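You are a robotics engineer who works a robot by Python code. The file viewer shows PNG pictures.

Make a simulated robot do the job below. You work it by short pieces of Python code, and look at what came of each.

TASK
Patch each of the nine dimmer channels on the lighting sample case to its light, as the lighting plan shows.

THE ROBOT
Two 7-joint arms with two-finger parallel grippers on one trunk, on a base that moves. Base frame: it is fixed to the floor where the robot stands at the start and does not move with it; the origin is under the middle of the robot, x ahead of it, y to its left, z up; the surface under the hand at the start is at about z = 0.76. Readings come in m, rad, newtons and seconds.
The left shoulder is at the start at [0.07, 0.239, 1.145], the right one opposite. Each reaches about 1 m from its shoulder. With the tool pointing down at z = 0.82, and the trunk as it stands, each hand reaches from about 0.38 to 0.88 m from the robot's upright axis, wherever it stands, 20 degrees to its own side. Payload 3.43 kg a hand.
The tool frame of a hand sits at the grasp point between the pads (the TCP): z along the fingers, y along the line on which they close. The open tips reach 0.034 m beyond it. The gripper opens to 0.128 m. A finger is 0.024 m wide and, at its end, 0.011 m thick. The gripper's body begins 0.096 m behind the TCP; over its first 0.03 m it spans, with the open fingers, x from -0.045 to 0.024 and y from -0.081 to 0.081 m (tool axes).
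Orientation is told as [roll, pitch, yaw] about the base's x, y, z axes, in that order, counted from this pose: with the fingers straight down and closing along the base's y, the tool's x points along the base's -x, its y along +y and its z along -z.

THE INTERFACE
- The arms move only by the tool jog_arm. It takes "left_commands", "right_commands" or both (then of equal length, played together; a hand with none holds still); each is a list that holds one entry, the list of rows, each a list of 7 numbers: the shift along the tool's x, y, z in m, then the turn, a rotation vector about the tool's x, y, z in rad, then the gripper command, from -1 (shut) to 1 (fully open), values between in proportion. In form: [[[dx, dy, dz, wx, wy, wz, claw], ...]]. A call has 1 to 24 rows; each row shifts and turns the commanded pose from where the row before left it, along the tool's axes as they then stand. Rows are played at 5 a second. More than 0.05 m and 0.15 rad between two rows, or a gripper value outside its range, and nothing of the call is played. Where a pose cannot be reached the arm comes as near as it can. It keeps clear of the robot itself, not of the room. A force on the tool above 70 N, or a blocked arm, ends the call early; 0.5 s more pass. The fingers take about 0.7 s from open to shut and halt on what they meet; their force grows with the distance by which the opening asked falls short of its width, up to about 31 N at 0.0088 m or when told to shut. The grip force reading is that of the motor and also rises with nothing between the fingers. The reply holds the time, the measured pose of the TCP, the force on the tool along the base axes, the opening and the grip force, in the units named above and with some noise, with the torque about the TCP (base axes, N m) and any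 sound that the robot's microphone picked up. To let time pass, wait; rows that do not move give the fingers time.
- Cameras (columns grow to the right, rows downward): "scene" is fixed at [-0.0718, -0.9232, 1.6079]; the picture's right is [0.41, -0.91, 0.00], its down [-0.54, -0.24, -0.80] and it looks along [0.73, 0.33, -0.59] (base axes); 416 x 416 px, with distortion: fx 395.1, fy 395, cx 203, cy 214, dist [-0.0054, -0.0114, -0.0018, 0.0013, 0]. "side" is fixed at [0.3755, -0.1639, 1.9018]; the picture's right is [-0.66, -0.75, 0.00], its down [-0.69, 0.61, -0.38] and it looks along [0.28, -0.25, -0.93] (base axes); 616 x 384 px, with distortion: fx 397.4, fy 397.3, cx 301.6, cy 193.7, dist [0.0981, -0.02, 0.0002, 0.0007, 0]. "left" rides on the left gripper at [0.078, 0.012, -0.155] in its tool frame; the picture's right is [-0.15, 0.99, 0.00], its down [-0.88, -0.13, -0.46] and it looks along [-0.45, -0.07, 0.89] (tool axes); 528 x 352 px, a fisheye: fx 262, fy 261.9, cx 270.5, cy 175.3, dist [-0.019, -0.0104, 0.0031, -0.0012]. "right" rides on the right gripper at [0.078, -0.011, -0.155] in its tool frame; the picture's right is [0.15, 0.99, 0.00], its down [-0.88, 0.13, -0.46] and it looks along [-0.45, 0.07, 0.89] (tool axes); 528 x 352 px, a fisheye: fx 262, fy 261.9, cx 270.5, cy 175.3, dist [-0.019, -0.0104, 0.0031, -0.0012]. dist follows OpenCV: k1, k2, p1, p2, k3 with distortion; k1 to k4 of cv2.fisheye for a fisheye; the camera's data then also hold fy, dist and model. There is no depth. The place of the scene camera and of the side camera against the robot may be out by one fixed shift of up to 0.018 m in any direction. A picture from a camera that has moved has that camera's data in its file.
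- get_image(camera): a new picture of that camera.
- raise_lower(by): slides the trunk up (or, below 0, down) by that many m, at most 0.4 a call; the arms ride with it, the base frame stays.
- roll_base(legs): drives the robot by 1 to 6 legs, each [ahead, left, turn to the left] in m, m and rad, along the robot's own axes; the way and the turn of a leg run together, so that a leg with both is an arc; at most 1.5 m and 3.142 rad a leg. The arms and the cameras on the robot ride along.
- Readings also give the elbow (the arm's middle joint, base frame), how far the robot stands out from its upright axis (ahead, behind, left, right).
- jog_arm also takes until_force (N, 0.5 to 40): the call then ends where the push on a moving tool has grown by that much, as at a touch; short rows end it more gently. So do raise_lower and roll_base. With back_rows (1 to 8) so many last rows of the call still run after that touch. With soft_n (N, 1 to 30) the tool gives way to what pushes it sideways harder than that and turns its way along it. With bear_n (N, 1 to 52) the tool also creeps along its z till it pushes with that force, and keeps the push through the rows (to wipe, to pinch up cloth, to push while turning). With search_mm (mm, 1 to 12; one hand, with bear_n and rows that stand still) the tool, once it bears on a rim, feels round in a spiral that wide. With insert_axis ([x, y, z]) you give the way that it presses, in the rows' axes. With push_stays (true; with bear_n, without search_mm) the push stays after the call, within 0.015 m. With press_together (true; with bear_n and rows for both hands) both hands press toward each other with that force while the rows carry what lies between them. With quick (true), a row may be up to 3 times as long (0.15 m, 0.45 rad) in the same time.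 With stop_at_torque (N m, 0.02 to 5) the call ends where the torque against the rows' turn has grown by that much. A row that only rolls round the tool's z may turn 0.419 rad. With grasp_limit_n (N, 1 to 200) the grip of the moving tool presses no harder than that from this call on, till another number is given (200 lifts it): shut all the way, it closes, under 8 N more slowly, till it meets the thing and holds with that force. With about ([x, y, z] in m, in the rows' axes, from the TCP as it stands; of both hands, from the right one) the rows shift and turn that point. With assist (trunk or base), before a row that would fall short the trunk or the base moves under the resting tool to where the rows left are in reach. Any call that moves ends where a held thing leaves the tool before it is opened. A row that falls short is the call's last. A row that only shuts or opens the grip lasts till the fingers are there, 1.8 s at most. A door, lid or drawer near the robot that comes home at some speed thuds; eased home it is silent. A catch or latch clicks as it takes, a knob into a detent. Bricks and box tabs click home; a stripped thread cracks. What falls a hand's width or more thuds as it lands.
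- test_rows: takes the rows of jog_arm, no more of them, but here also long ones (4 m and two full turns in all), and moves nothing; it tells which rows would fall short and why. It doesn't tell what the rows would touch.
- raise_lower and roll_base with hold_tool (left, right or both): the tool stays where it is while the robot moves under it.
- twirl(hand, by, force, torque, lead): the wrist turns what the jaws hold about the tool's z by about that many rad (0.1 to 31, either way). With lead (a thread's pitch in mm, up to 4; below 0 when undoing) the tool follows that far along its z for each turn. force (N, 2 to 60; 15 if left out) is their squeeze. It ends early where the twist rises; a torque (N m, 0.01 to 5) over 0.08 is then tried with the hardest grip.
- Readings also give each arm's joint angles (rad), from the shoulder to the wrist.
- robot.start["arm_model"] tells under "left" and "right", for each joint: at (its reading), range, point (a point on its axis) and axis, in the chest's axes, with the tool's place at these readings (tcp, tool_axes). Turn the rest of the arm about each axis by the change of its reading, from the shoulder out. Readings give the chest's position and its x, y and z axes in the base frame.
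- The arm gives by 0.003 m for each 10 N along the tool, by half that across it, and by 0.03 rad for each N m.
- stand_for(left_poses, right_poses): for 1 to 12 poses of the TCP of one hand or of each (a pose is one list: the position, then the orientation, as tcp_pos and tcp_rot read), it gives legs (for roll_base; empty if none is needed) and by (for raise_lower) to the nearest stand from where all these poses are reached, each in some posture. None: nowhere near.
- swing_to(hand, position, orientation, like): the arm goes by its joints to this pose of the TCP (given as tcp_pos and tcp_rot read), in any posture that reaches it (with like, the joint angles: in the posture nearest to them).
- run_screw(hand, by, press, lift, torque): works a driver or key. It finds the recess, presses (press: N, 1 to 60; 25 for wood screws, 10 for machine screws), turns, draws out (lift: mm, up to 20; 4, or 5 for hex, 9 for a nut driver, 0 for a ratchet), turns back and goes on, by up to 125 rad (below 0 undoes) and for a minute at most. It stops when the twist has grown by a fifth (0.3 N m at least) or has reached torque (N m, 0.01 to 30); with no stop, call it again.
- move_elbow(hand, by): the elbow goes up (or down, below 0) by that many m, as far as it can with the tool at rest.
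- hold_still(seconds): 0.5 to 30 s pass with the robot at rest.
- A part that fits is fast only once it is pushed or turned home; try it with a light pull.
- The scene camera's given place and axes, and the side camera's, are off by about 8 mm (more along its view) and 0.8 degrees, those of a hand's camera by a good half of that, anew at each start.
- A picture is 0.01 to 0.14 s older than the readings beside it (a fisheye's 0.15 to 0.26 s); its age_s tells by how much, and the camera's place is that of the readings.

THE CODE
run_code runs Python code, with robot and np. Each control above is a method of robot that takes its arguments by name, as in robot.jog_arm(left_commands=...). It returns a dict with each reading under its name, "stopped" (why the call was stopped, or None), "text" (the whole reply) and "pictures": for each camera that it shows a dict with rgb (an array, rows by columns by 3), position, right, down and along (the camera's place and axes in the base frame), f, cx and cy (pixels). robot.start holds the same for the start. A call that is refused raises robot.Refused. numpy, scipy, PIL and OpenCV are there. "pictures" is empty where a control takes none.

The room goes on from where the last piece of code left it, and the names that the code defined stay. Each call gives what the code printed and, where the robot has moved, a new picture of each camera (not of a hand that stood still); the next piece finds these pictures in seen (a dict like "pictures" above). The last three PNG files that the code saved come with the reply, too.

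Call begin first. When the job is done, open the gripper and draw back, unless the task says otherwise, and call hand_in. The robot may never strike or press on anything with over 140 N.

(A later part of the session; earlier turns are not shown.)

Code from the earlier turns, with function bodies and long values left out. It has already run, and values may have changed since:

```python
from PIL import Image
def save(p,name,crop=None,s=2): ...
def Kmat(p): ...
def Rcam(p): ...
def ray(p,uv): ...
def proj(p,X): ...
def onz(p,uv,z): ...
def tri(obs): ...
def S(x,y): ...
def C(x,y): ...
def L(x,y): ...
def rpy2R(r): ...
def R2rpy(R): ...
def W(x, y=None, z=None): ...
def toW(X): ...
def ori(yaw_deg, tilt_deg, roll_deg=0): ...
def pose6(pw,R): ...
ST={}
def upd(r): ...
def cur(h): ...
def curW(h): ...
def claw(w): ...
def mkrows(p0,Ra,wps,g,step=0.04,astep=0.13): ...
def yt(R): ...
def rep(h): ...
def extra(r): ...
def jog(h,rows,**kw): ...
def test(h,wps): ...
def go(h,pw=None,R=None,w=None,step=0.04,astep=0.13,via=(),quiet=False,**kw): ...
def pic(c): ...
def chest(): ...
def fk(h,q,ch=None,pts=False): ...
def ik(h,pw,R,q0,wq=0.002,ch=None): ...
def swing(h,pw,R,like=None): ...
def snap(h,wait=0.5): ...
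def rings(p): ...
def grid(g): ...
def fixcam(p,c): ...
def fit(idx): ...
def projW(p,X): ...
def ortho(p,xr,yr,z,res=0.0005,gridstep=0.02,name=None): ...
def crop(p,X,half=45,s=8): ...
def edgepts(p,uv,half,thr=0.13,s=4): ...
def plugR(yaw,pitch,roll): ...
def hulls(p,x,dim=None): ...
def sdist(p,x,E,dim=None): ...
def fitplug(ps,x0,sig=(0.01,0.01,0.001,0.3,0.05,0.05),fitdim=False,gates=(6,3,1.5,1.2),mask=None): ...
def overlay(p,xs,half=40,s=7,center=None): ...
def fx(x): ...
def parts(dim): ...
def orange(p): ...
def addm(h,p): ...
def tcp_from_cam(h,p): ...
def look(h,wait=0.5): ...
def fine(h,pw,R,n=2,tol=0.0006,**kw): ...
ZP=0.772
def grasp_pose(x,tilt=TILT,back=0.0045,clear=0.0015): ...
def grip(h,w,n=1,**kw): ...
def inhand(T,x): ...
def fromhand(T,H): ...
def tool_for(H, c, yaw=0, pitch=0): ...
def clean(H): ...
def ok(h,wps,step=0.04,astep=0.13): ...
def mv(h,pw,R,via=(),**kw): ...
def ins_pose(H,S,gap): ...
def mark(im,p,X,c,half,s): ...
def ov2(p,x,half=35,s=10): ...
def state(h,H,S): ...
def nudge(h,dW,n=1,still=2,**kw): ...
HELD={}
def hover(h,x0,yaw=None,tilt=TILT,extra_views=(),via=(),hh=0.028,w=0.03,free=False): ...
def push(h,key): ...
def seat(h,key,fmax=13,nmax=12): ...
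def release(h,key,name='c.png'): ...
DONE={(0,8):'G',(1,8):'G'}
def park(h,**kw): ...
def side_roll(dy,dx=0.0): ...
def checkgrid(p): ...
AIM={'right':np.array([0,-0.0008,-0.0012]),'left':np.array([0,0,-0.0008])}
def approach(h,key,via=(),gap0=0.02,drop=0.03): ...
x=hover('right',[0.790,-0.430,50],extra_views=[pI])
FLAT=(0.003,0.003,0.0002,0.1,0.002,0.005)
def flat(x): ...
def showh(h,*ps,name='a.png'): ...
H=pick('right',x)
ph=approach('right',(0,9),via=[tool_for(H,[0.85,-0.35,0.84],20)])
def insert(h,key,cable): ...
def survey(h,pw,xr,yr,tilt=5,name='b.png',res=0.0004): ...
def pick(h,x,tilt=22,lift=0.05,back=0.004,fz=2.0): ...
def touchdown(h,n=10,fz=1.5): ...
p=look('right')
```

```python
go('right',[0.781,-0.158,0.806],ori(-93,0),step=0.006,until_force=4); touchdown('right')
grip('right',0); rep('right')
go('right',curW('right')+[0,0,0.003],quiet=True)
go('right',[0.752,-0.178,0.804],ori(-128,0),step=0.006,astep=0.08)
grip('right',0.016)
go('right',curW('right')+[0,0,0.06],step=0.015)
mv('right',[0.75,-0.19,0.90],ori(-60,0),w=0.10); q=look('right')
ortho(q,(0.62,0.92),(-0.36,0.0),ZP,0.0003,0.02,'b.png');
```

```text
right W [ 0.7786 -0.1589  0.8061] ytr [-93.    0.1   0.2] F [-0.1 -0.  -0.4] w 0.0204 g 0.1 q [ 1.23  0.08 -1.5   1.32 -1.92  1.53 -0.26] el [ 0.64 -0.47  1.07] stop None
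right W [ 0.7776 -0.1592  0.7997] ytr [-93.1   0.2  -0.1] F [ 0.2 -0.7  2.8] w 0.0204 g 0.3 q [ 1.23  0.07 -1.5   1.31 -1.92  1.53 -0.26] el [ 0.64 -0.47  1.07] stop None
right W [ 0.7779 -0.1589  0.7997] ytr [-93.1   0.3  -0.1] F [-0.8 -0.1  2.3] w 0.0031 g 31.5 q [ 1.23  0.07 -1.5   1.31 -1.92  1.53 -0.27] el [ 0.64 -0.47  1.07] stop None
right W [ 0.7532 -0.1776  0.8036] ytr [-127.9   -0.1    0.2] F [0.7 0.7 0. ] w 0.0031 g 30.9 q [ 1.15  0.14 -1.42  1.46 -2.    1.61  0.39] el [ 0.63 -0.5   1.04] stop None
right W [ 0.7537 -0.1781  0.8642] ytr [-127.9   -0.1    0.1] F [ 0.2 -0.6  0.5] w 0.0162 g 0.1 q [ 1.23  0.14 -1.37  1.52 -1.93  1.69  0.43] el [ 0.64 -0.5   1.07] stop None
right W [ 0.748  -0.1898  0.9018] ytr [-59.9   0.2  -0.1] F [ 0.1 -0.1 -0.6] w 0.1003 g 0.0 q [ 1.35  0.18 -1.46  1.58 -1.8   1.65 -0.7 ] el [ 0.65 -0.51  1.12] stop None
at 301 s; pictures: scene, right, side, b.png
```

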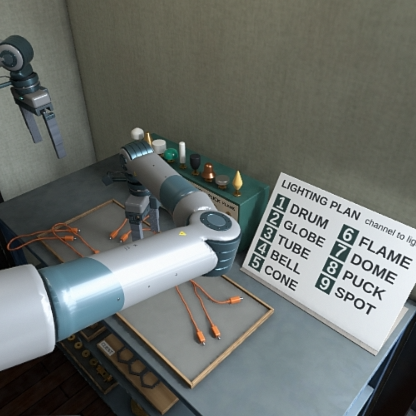

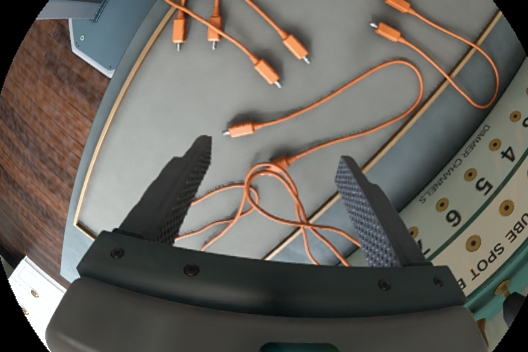

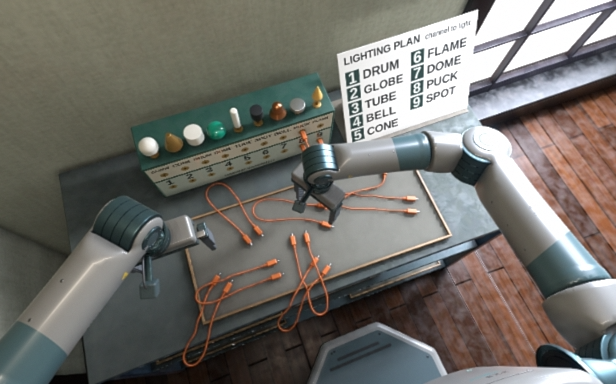

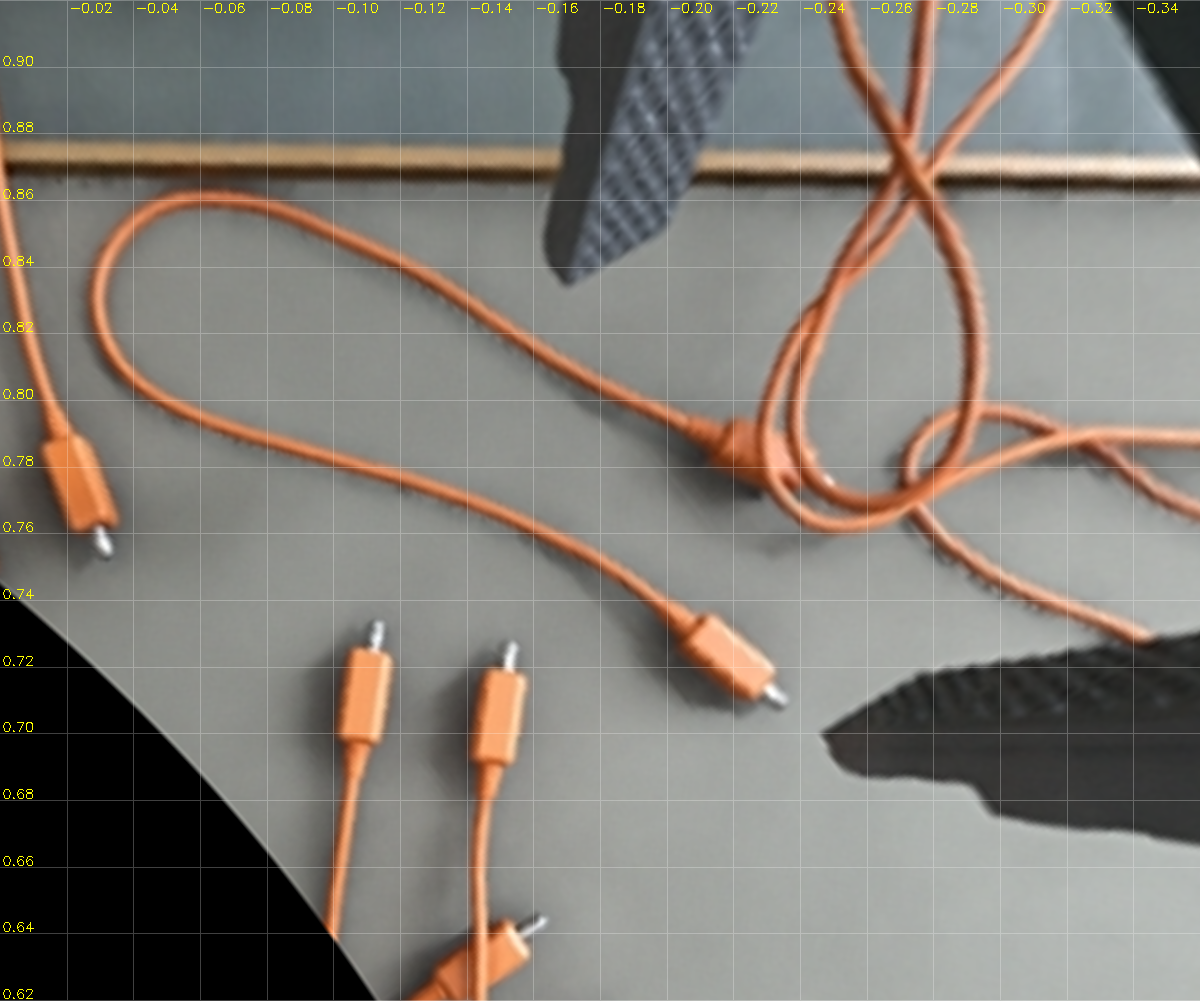

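```python
mv('right',[0.813,-0.163,0.812],ori(-117,0),via=[([0.813,-0.163,0.89],ori(-117,0))],w=0.018,step=0.02); p=look('right')
go('right',[0.813,-0.163,0.805],ori(-117,0),step=0.004,until_force=4); touchdown('right')
grip('right',0); rep('right')
go('right',curW('right')+[0,0,0.003],quiet=True)
go('right',[0.828,-0.105,0.804],ori(-103,0),step=0.008,astep=0.08)
grip('right',0.016)
go('right',curW('right')+[0,0,0.06],step=0.015)
mv('right',[0.79,-0.15,0.90],ori(-30,0),w=0.10); q=look('right')
ortho(q,(0.62,0.92),(-0.32,0.06),ZP,0.0003,0.02,'b.png');
```

```text
right W [ 0.8134 -0.1618  0.8111] ytr [-117.1   -0.2   -0.1] F [-0.4  0.1 -0.4] w 0.018 g 0.0 q [ 1.23  0.04 -1.44  1.18 -1.94  1.54  0.04] el [ 0.64 -0.46  1.07] stop None
right W [ 0.8132 -0.1632  0.8063] ytr [-117.1   -0.2   -0. ] F [ 0.2 -0.6  0.3] w 0.018 g 0.0 q [ 1.22  0.05 -1.44  1.19 -1.94  1.53  0.04] el [ 0.64 -0.46  1.07] stop None
right W [ 0.8122 -0.1646  0.8022] ytr [-117.1   -0.2   -0. ] F [-1.2  0.1  3. ] w 0.018 g 0.1 q [ 1.21  0.05 -1.44  1.18 -1.95  1.53  0.04] el [ 0.64 -0.46  1.07] stop None
right W [ 0.8133 -0.1644  0.801 ] ytr [-116.7   -0.     0.1] F [ 1.9 -0.4  4.1] w 0.0027 g 31.3 q [ 1.21  0.04 -1.44  1.18 -1.95  1.53  0.03] el [ 0.64 -0.46  1.06] stop None
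right W [ 0.8291 -0.1055  0.8029] ytr [-103.3   -0.1   -0.1] F [ 1.5  0.  -0.3] w 0.0027 g 31.0 q [ 1.25 -0.13 -1.47  0.92 -1.92  1.48 -0.28] el [ 0.63 -0.38  1.08] stop None
right W [ 0.8305 -0.1041  0.8618] ytr [-103.3    0.1   -0.2] F [-0.4 -0.  -0.4] w 0.0166 g 0.2 q [ 1.31 -0.11 -1.41  0.99 -1.9   1.58 -0.25] el [ 0.64 -0.39  1.11] stop None
right W [ 0.7879 -0.1499  0.9002] ytr [-30.1   0.5   0.2] F [-0.4 -0.3 -0.6] w 0.1005 g 0.0 q [ 1.39  0.07 -1.49  1.36 -1.78  1.6  -1.32] el [ 0.66 -0.47  1.14] stop None
at 318 s; pictures: scene, right, side, b.png
```

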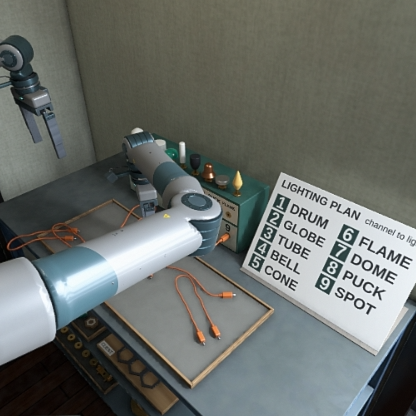

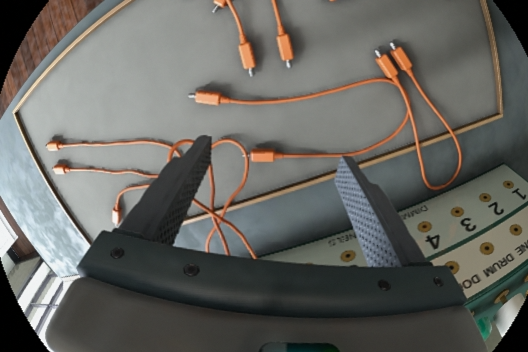

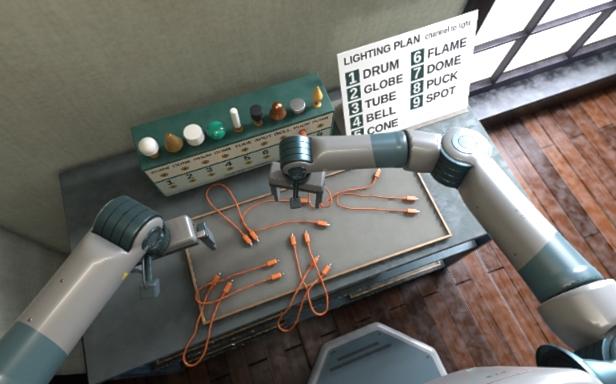

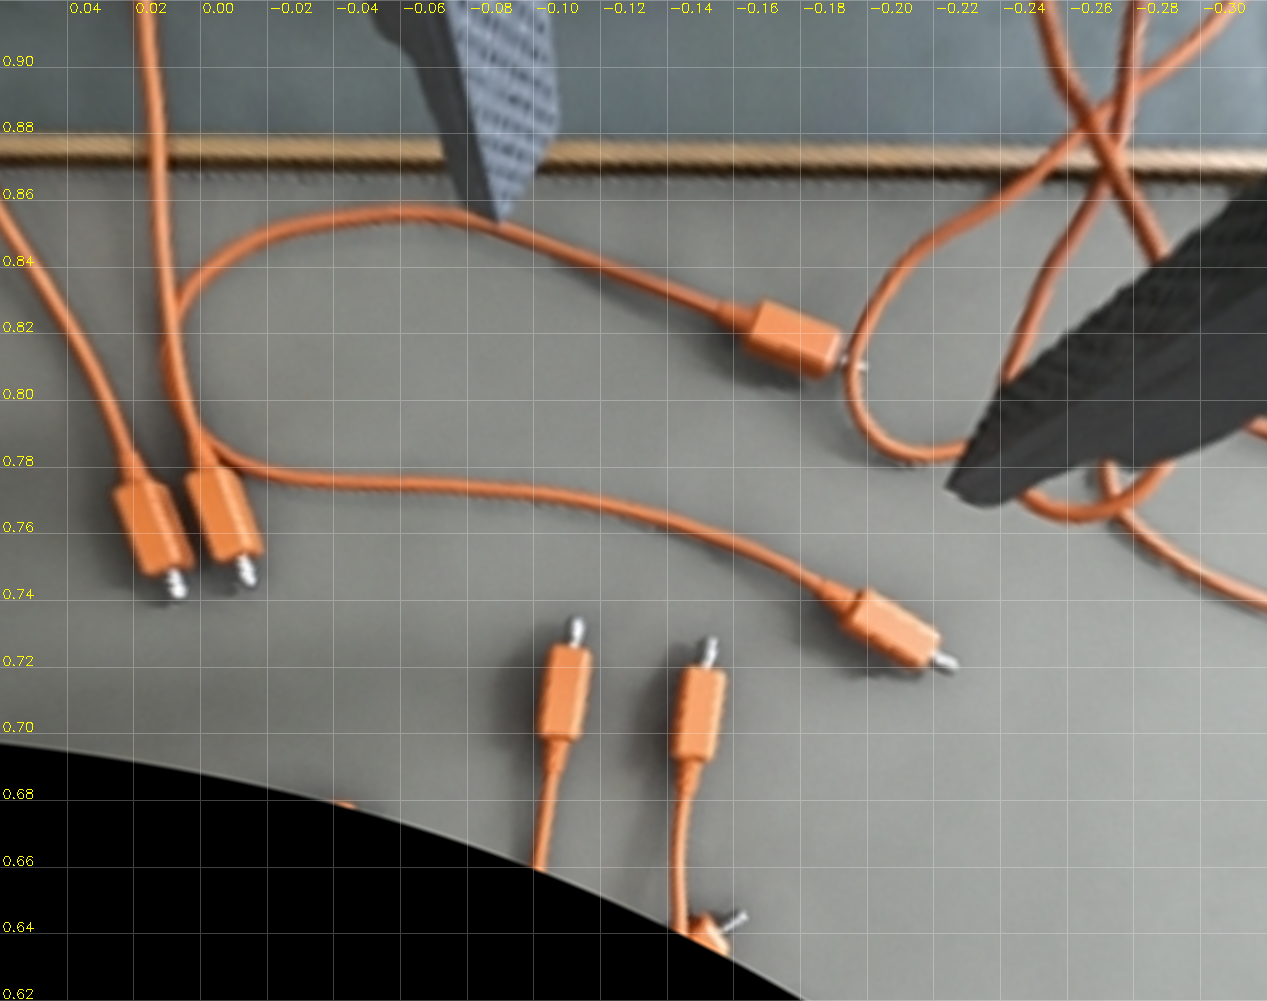

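```python
def hover(h,x0,tilt=22,extra_views=(),via=(),hh=0.028,w=0.03,high=0.05):
    x0=np.r_[x0[0],x0[1],ZP,np.radians(x0[2]),0,0] if len(x0)==3 else np.array(x0)
    pw,R=grasp_pose(x0,tilt)
    mv(h,pw+[0,0,hh],R,via=list(via)+[(pw+[0,0,hh]-toW(R[:,2])*high,R)],w=w,quiet=True); p=look(h); rep(h)
    x,e,n=fitplug([p],x0,sig=(0.01,0.01,0.0002,0.3,0.002,0.005),gates=(8,5,3,1.5,1.2)); print('rear view',fx(x),round(e,2),n)
    ims=[overlay(p,x,56,5)]
    if extra_views:
        ps=[p]+list(extra_views); x2,e,n=fitplug(ps,x,sig=(0.01,0.01,0.005,0.3,0.15,0.15),gates=(4,3,1.5,1.2)); print('all views',fx(x2),round(e,2),n)
        ims+=[overlay(q,x,28,10) for q in extra_views]
    Image.fromarray(np.hstack(ims)).save('a.png'); return x
x=hover('right',[0.818,-0.178,-111],extra_views=[q],hh=0.02)
```

```text
right W [ 0.824  -0.1614  0.8239] ytr [-110.6   22.1   -0.5] F [ 0.5 -0.2 -0.4] w 0.0304 g 0.1 q [ 1.31 -0.27 -1.57  0.6  -1.88  1.77 -0.3 ] el [ 0.62 -0.32  1.1 ] stop None
rear view [ 0.8155 -0.1804  0.772 ] ypr [-112.9    0.     0. ] 0.51 [114]
all views [ 0.8166 -0.1768  0.7754] ypr [-112.8    3.1    0. ] 0.42 [128, 148]
at 323 s; pictures: scene, right, side, a.png
```

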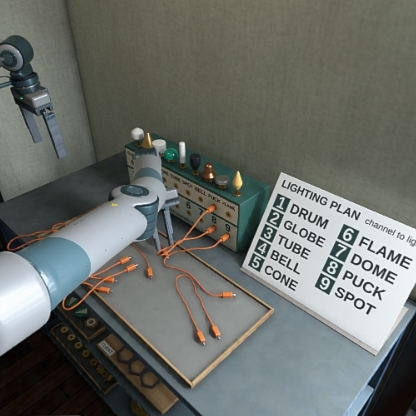

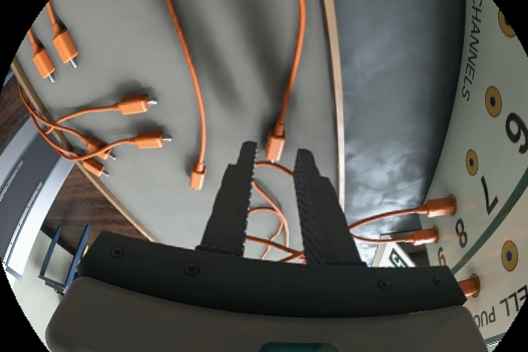

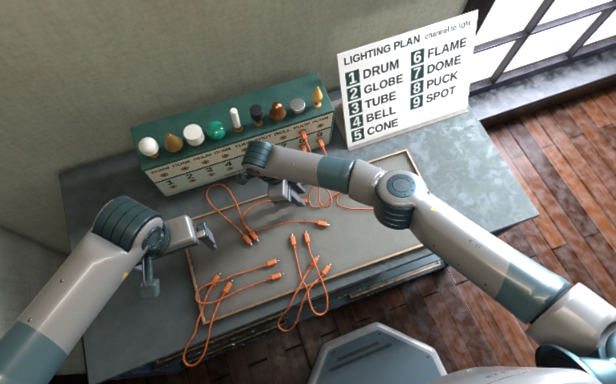

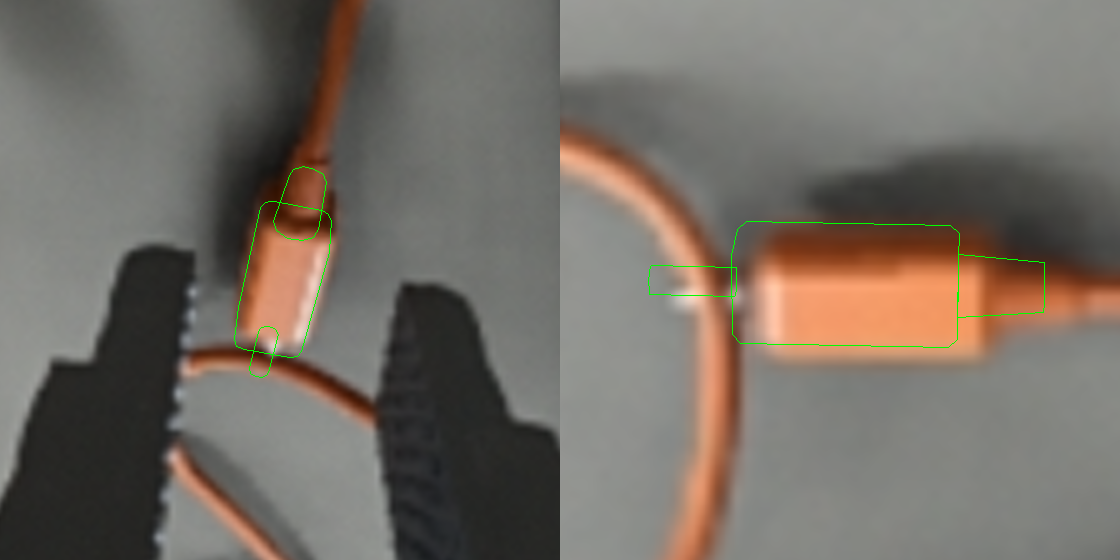

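```python
def pick(h,x,tilt=22,lift=0.05,back=0.004,fz=2.0,refit=True,slide=0.0,mask=None):
    x=flat(x); x1=x
    pw,R=grasp_pose(x,tilt,back=back,clear=0.0)
    go(h,pw+[0,0,0.012],R,step=0.01,quiet=True); p=look(h)
    if refit: x1,e,n=fitplug([p],x,sig=FLAT,gates=(3,1.5,1.2),mask=mask)
    pw,R=grasp_pose(flat(x1),tilt,back=back,clear=0.0)
    go(h,pw+[0,0,0.003],R,step=0.003,until_force=5,quiet=True)
    for i in range(9):
        nudge(h,[0,0,-0.0008],still=2)
        if ST[h+'_contact_force'][2]>fz: break
    p=look(h); rep(h); dz=(curW(h)[2]-pw[2])*1000; print('  steps',i+1,'z over nominal mm',round(dz,1))
    x1=flat(x1); x1[2]+=np.clip(dz/1000,-0.003,0.003)
    if refit: x1,e,n=fitplug([p],x1,sig=FLAT,gates=(3,1.5,1.2),mask=mask); print('  low view',fx(x1),round(e,2),n)
    H=inhand(p['T'],np.r_[x1[:4],0,0]); print('  in hand',H[0])
    Image.fromarray(overlay(p,x1,50,8)).save('b.png')
    assert dz<3.3,'fingers stand on something'
    grip(h,0); pg=look(h); rep(h)
    assert 0.0105<ST[h+'_gripper_width']<0.0135,'odd width'
    c=curW(h); f=np.array([np.cos(x[3]),np.sin(x[3]),0]); via=[]
    if slide: via=[(c+[0,0,0.003],R),(c+[0,0,0.003]-f*slide,R)]
    go(h,c-f*slide+[0,0,lift],R,via=via,step=0.012,quiet=True); ph=look(h); rep(h)
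    H=clean(H); HELD[h]=H
    Image.fromarray(np.hstack([overlay(p,x1,32,8),overlay(pg,fromhand(pg['T'],H),32,8),overlay(ph,fromhand(ph['T'],H),32,8)])).save('b.png')
    return H
x,e,n=fitplug([q],[0.818,-0.178,ZP,np.radians(-112),0,0],sig=FLAT,gates=(3,1.5,1.2)); print(fx(x))
side_roll(0.06)
print(ok('right',[(grasp_pose(x,22)[0],grasp_pose(x,22)[1])]))
x=hover('right',x,hh=0.02,high=0.0)
```

```text
[ 0.8179 -0.1774  0.772 ] ypr [-112.   -0.   -0.]
base [ 0.1615 -0.1799  0.    ] 0.9166311009699644 None
True
right W [ 0.8225 -0.1622  0.8245] ytr [-112.1   22.1    0. ] F [-0.9 -0.4 -0.9] w 0.0304 g 0.0 q [ 1.31 -0.07 -1.57  0.9  -1.86  1.8  -0.18] el [ 0.65 -0.35  1.1 ] stop None
rear view [ 0.8163 -0.1787  0.772 ] ypr [-113.3    0.    -0. ] 0.56 [122]
at 326 s; pictures: scene, left, side, a.png
```

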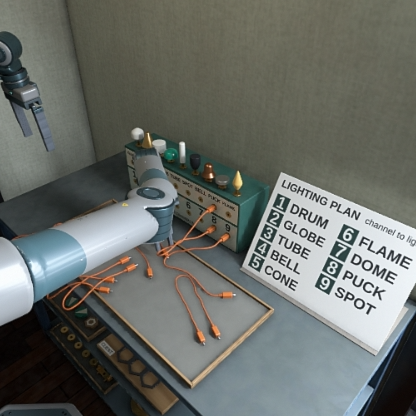

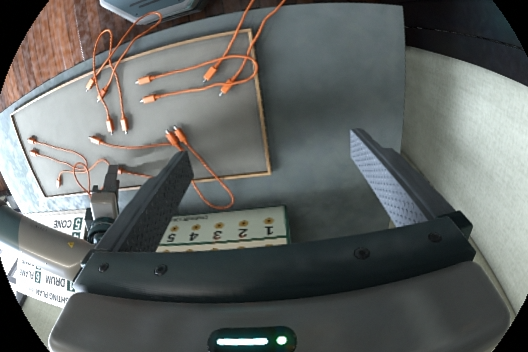

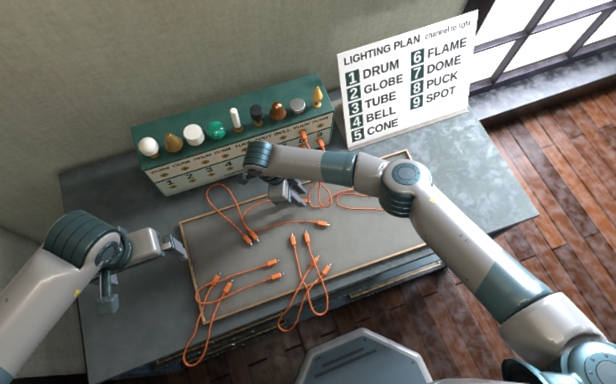

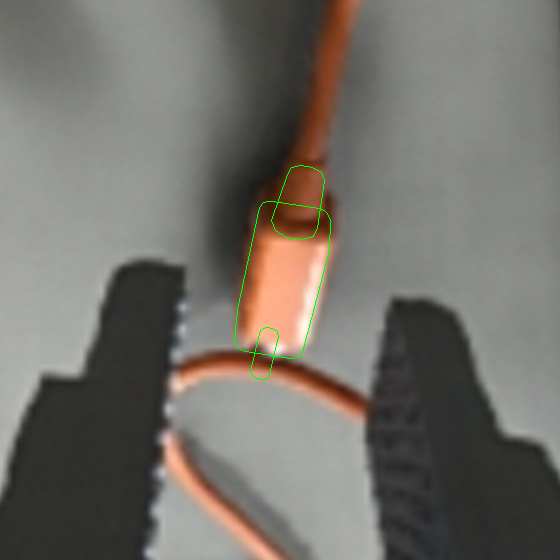

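```python
x=np.array([0.8176,-0.1768,ZP,np.radians(-112.5),0,0])
H=pick('right',x,refit=False,slide=0.012,lift=0.06)
ph=approach('right',(0,6),via=[tool_for(H,[0.87,-0.15,0.85],-60)]); showh('right',ph)
```

```text
right W [ 0.8223 -0.1627  0.8035] ytr [-112.5   22.3   -0.2] F [-0.4  0.8  1.8] w 0.0303 g 0.1 q [ 1.28 -0.09 -1.58  0.84 -1.87  1.77 -0.21] el [ 0.64 -0.34  1.09] stop None
  steps 2 z over nominal mm 1.4
  in hand [-0.0024  0.0011  0.0334]
right W [ 0.8224 -0.163   0.8034] ytr [-112.5   22.3   -0.1] F [0.9 0.2 2.6] w 0.012 g 31.1 q [ 1.28 -0.09 -1.59  0.84 -1.87  1.77 -0.21] el [ 0.64 -0.34  1.09] stop None
right W [ 0.8282 -0.1543  0.8617] ytr [-112.5   21.8   -0.3] F [ 0.1 -0.2  0.5] w 0.012 g 31.5 q [ 1.36 -0.09 -1.55  0.89 -1.82  1.84 -0.19] el [ 0.65 -0.34  1.12] stop None
right W [ 0.9327 -0.1178  0.8444] ytr [ 0.1 22.5  0. ] F [0.1 0.3 0.3] w 0.012 g 31.1 q [ 1.43  0.04 -1.75  1.11 -2.    1.18 -1.93] el [ 0.66 -0.4   1.14] stop None
grid check n 8 dy,dz mm [-1.3  0.8]
   tip-socket mm [-4.1 -0.4 -0. ]
at 341 s; pictures: scene, right, side, b.png, a.png
```

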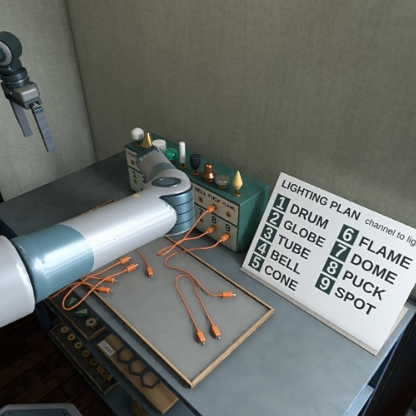

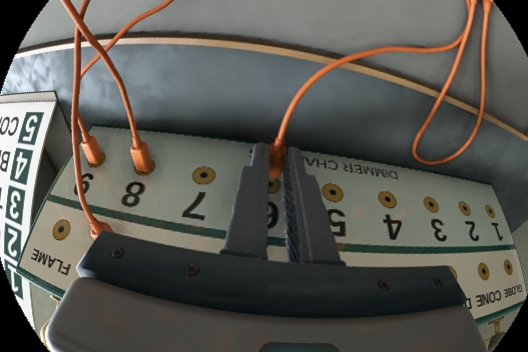

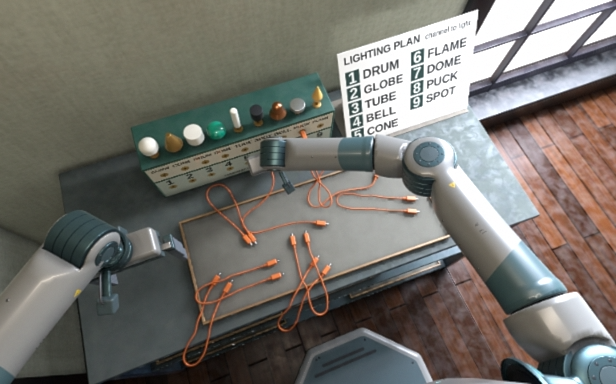

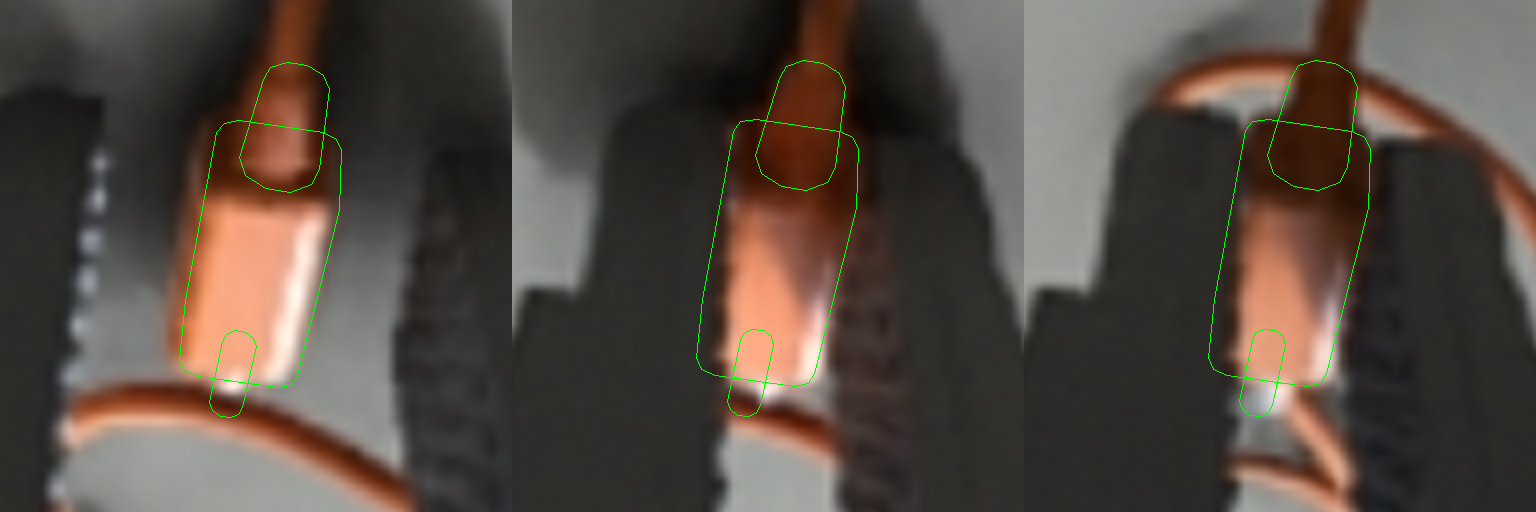

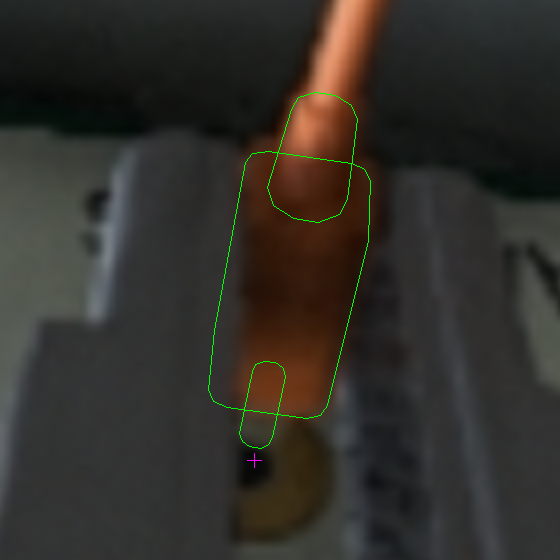

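```python
if insert('right',(0,6),'B'):
    q=survey('right',[0.77,-0.16,0.97],(0.58,1.0),(-0.50,0.12))
```

```text
tip-socket mm [ 3.7 -0.5 -1.3] F [-3.  -1.3 -0.1] Tq [-0.02  0.07 -0.03] w 0.012
   tip-socket mm [ 4.8 -1.8 -0.3] F [-4.1 -1.3  0.8] Tq [-0.06  0.07 -0.02] w 0.012
   tip-socket mm [ 5.1 -0.3 -0.5] F [-4.9 -1.3 -0.2] Tq [-0.04  0.09 -0.06] w 0.012
   tip-socket mm [ 5.3 -0.2  0.2] F [-6.9 -1.1  0.8] Tq [-0.04  0.18 -0.08] w 0.012
   tip-socket mm [ 5.4 -1.1 -1.2] F [-8.6 -2.1  1.2] Tq [-0.06  0.21 -0.07] w 0.012
   tip-socket mm [ 7.4 -0.4 -1. ] F [-10.9  -2.9   1.4] Tq [-0.1   0.25 -0.1 ] w 0.012
  >> heard: snap
   tip-socket mm [10.5 -1.4 -0.7] F [-7.9 -1.6 -0.5] Tq [-0.06  0.27 -0.06] w 0.012
   tip-socket mm [11.4 -1.  -0.7] F [-8.9 -2.4 -1.3] Tq [-0.02  0.29 -0.05] w 0.012
   tip-socket mm [11.4 -0.9 -0.6] F [-11.9  -1.2  -1.9] Tq [-0.    0.32 -0.02] w 0.012
   tip-socket mm [ 9.1 -0.8 -0.8] F [-14.7  -1.9   1.3] Tq [-0.07  0.38 -0.03] w 0.012
  seated plug [-0.5 -0.6  0. ] [ 0.1  0.9 -2.4] 0.26
right W [ 0.7708 -0.1633  0.9718] ytr [0.1 5.  0.3] F [0.1 0.1 0.4] w 0.128 g 0.0 q [ 1.6   0.27 -1.61  1.67 -1.63  1.51 -1.73] el [ 0.66 -0.5   1.22] stop None
at 362 s; pictures: scene, right, side, c.png, b.png
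```

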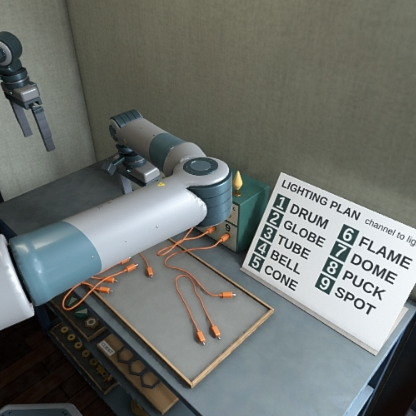

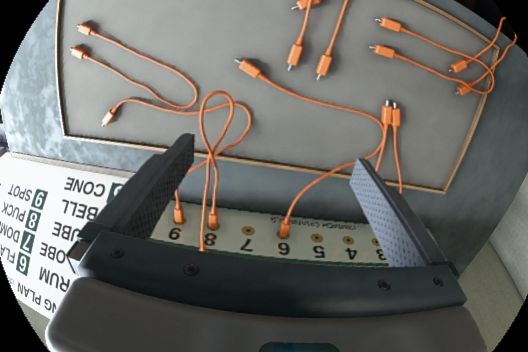

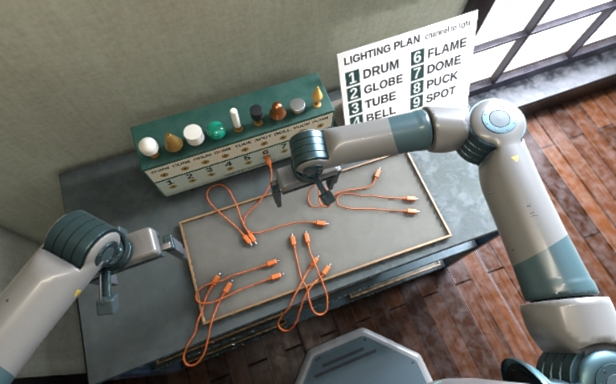

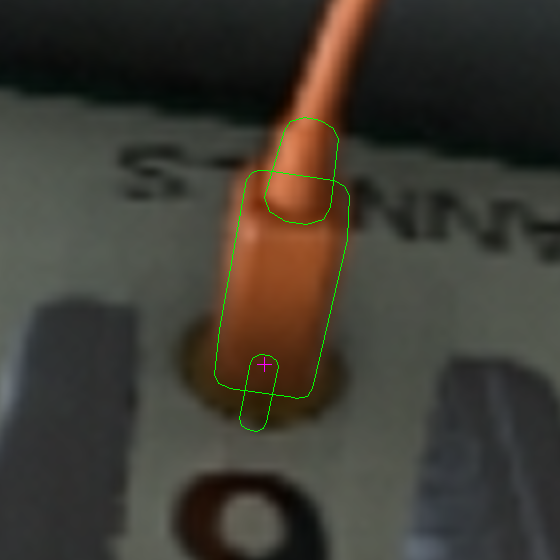

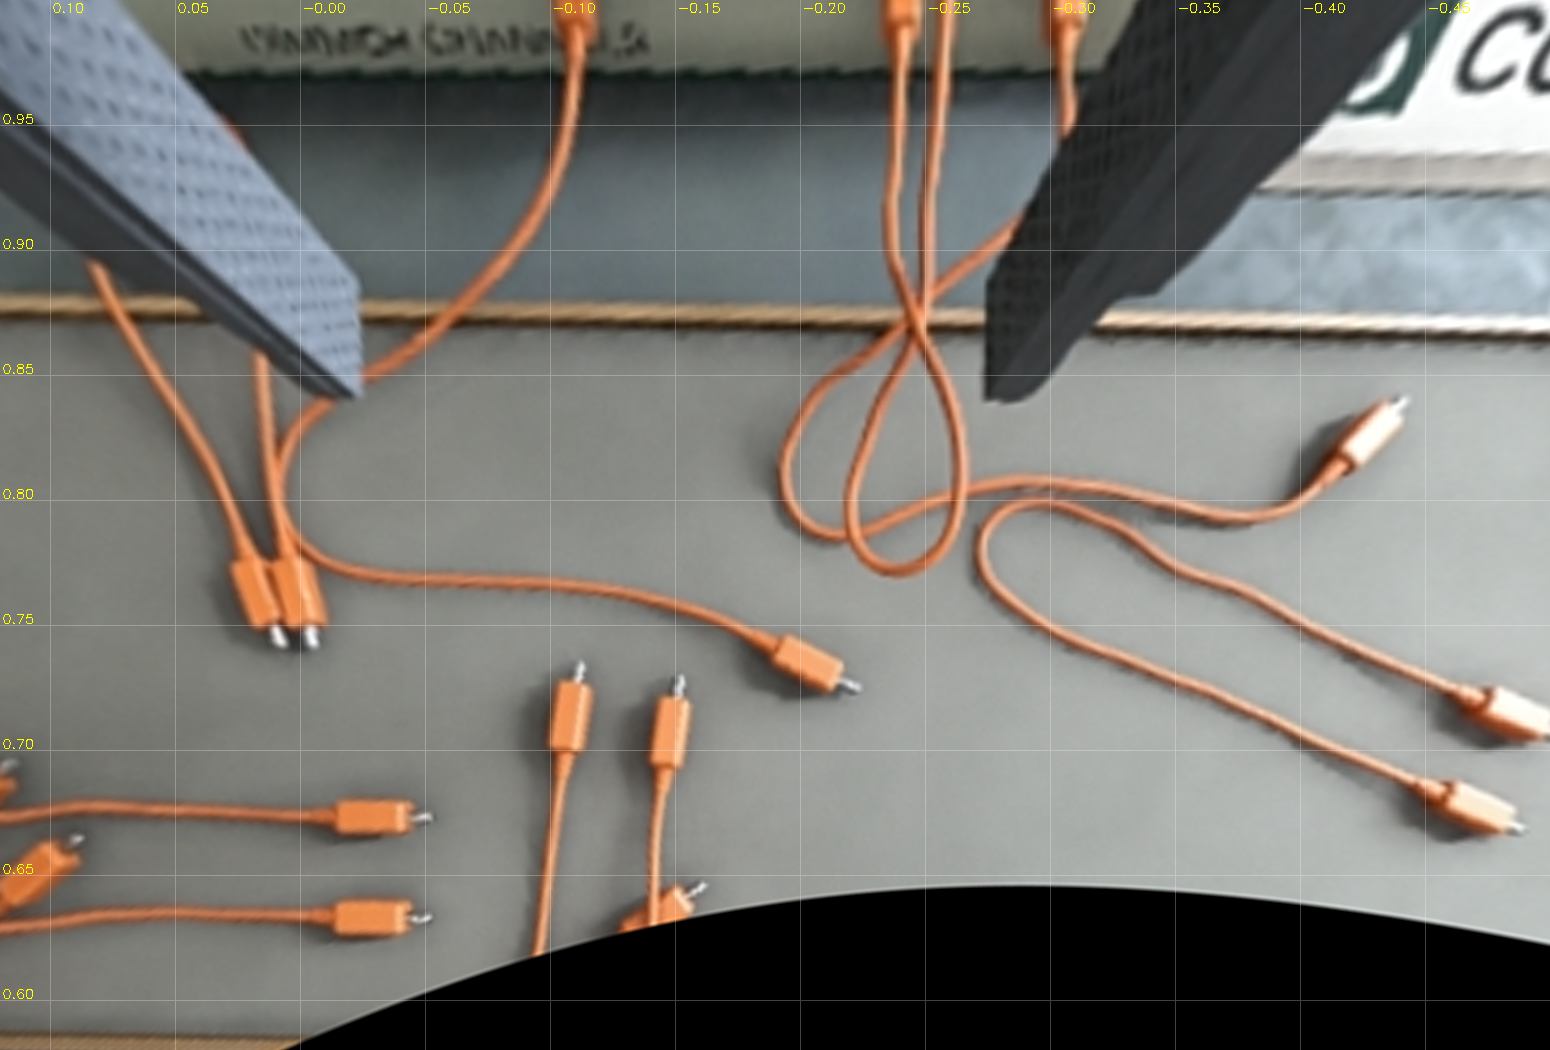

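```python
x=hover('right',[0.735,-0.203,-118],extra_views=[q],via=[([0.74,-0.18,0.92],ori(-90,10))])
```

```text
right W [ 0.7418 -0.1857  0.8305] ytr [-118.    22.3   -0.1] F [-0.8 -0.1 -0.6] w 0.0302 g 0.0 q [ 1.4   0.09 -1.75  1.34 -1.61  1.72  0.21] el [ 0.66 -0.42  1.13] stop None
rear view [ 0.7328 -0.2026  0.772 ] ypr [-118.4    0.    -0. ] 0.41 [129]
all views [ 0.7338 -0.2009  0.7749] ypr [-117.2   -6.     5.5] 0.46 [122, 117]
at 368 s; pictures: scene, right, side, a.png
```

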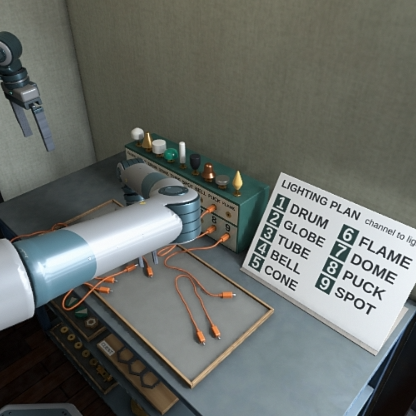

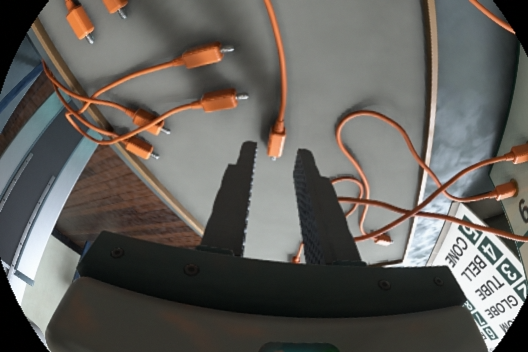

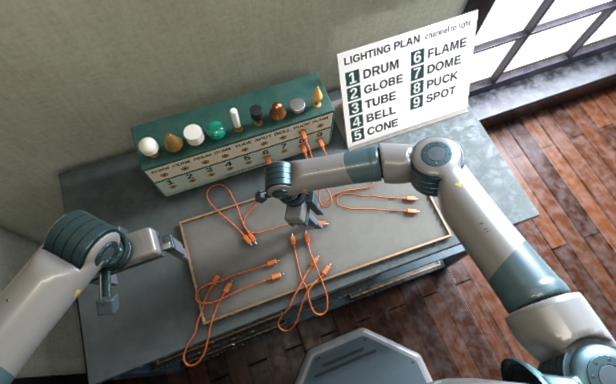

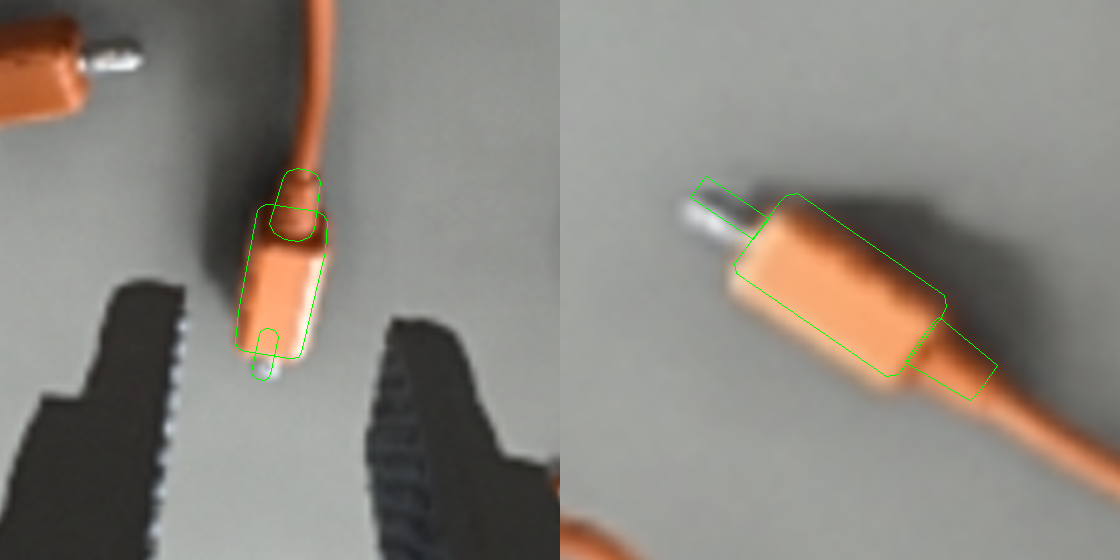

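```python
H=pick('right',x)
ph=approach('right',(1,9),via=[tool_for(H,[0.75,-0.24,0.90],-80),tool_for(H,[0.84,-0.29,0.92],-25)]); showh('right',ph)
```

```text
right W [ 0.7389 -0.1901  0.8036] ytr [-118.3   21.9   -0. ] F [-1.2  0.2  3.1] w 0.0301 g 0.1 q [ 1.37  0.09 -1.77  1.32 -1.64  1.68  0.2 ] el [ 0.65 -0.42  1.12] stop None
  steps 3 z over nominal mm 1.6
  low view [ 0.732  -0.2019  0.7736] ypr [-117.7   -0.    -0. ] 0.36 [130]
  in hand [-0.0015 -0.0005  0.033 ]
right W [ 0.7398 -0.1901  0.8027] ytr [-117.9   21.9   -0. ] F [1.5 0.7 3.6] w 0.0118 g 31.0 q [ 1.37  0.09 -1.77  1.32 -1.65  1.68  0.2 ] el [ 0.65 -0.42  1.12] stop None
right W [ 0.7396 -0.1914  0.853 ] ytr [-117.9   22.    -0.1] F [ 0.4 -0.3  0.2] w 0.0118 g 31.2 q [ 1.44  0.11 -1.74  1.39 -1.59  1.74  0.22] el [ 0.66 -0.43  1.14] stop None
right W [ 0.9333 -0.29    0.9239] ytr [-0.  21.7  0.1] F [0.4 0.3 1.1] w 0.0118 g 31.2 q [ 1.61  0.42 -1.82  1.44 -1.86  1.16 -2.01] el [ 0.65 -0.56  1.22] stop None
grid check n 4 dy,dz mm [-0.6 -0.5]
   tip-socket mm [-4.9 -1.7 -0.9]
at 384 s; pictures: scene, right, side, b.png, a.png
```

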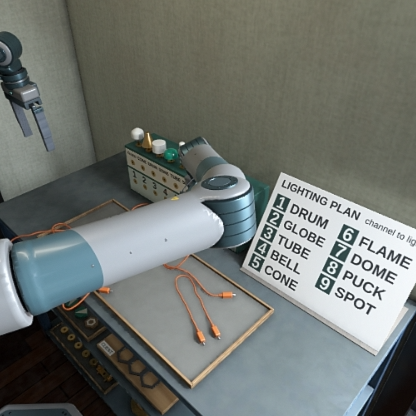

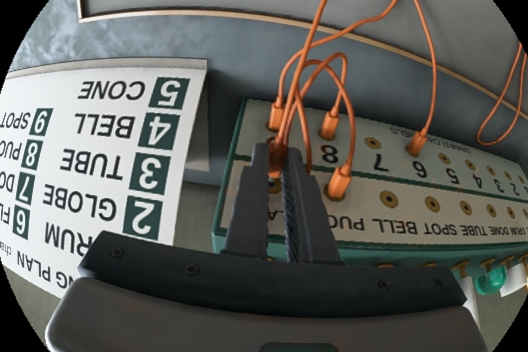

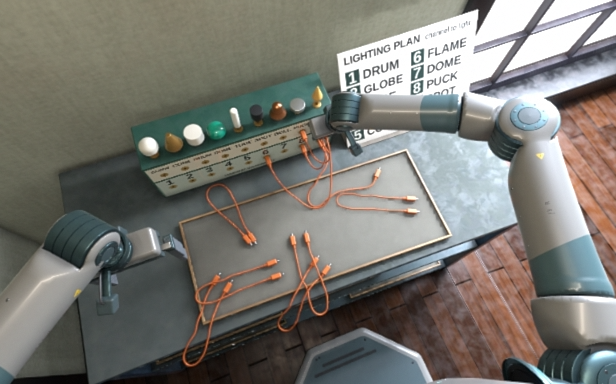

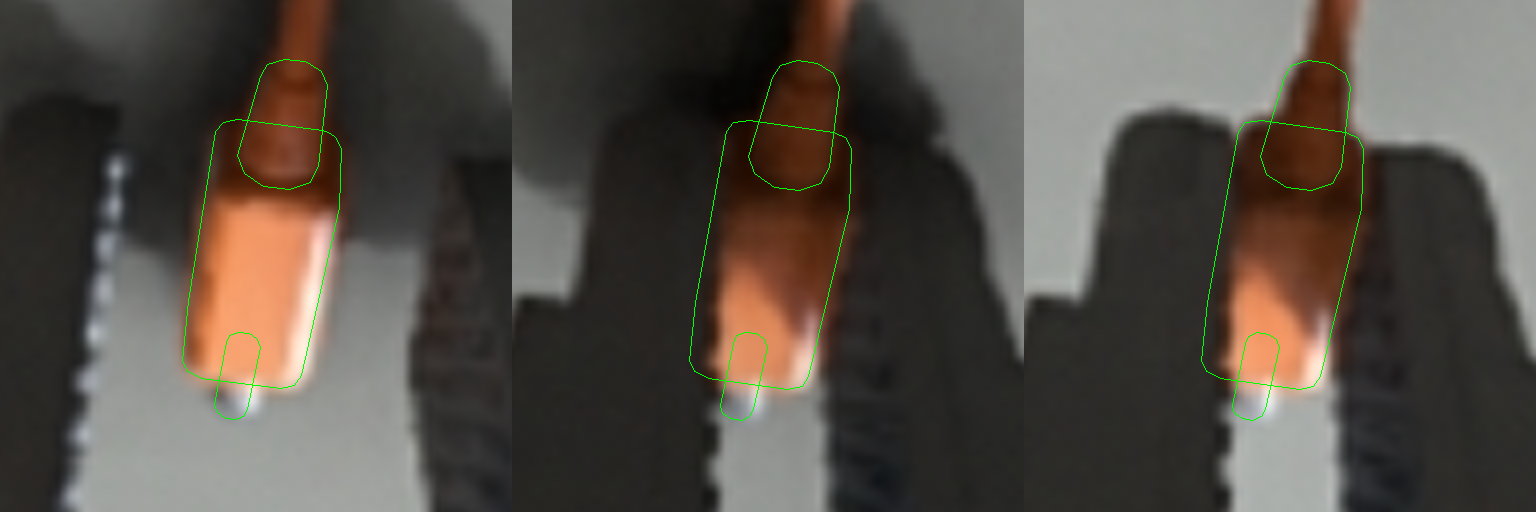

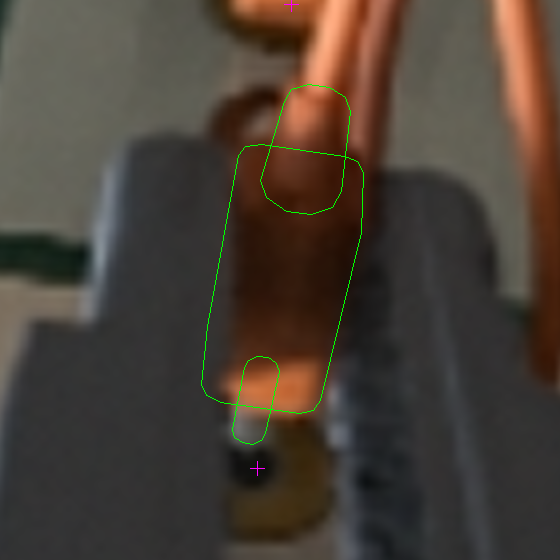

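```python
mv('left',[0.84,-0.10,0.93],ori(5,0,-50),via=[([0.78,0.08,1.0],ori(0,5,-15))],w=0.128); q=look('left')
save(q,'a.png',(100,0,400,260),4); save(ph,'b.png',(180,0,460,260),4)
```

```text
left W [ 0.8403 -0.1025  0.9293] ytr [  4.7   0.1 -50. ] F [-0.3 -0.   0.1] w 0.1279 g 0.0 q [ 1.47  0.66 -1.72  1.52 -0.91  0.74 -2.59] el [0.58 0.31 1.16] stop None
at 387 s; pictures: scene, left, side, a.png, b.png
```

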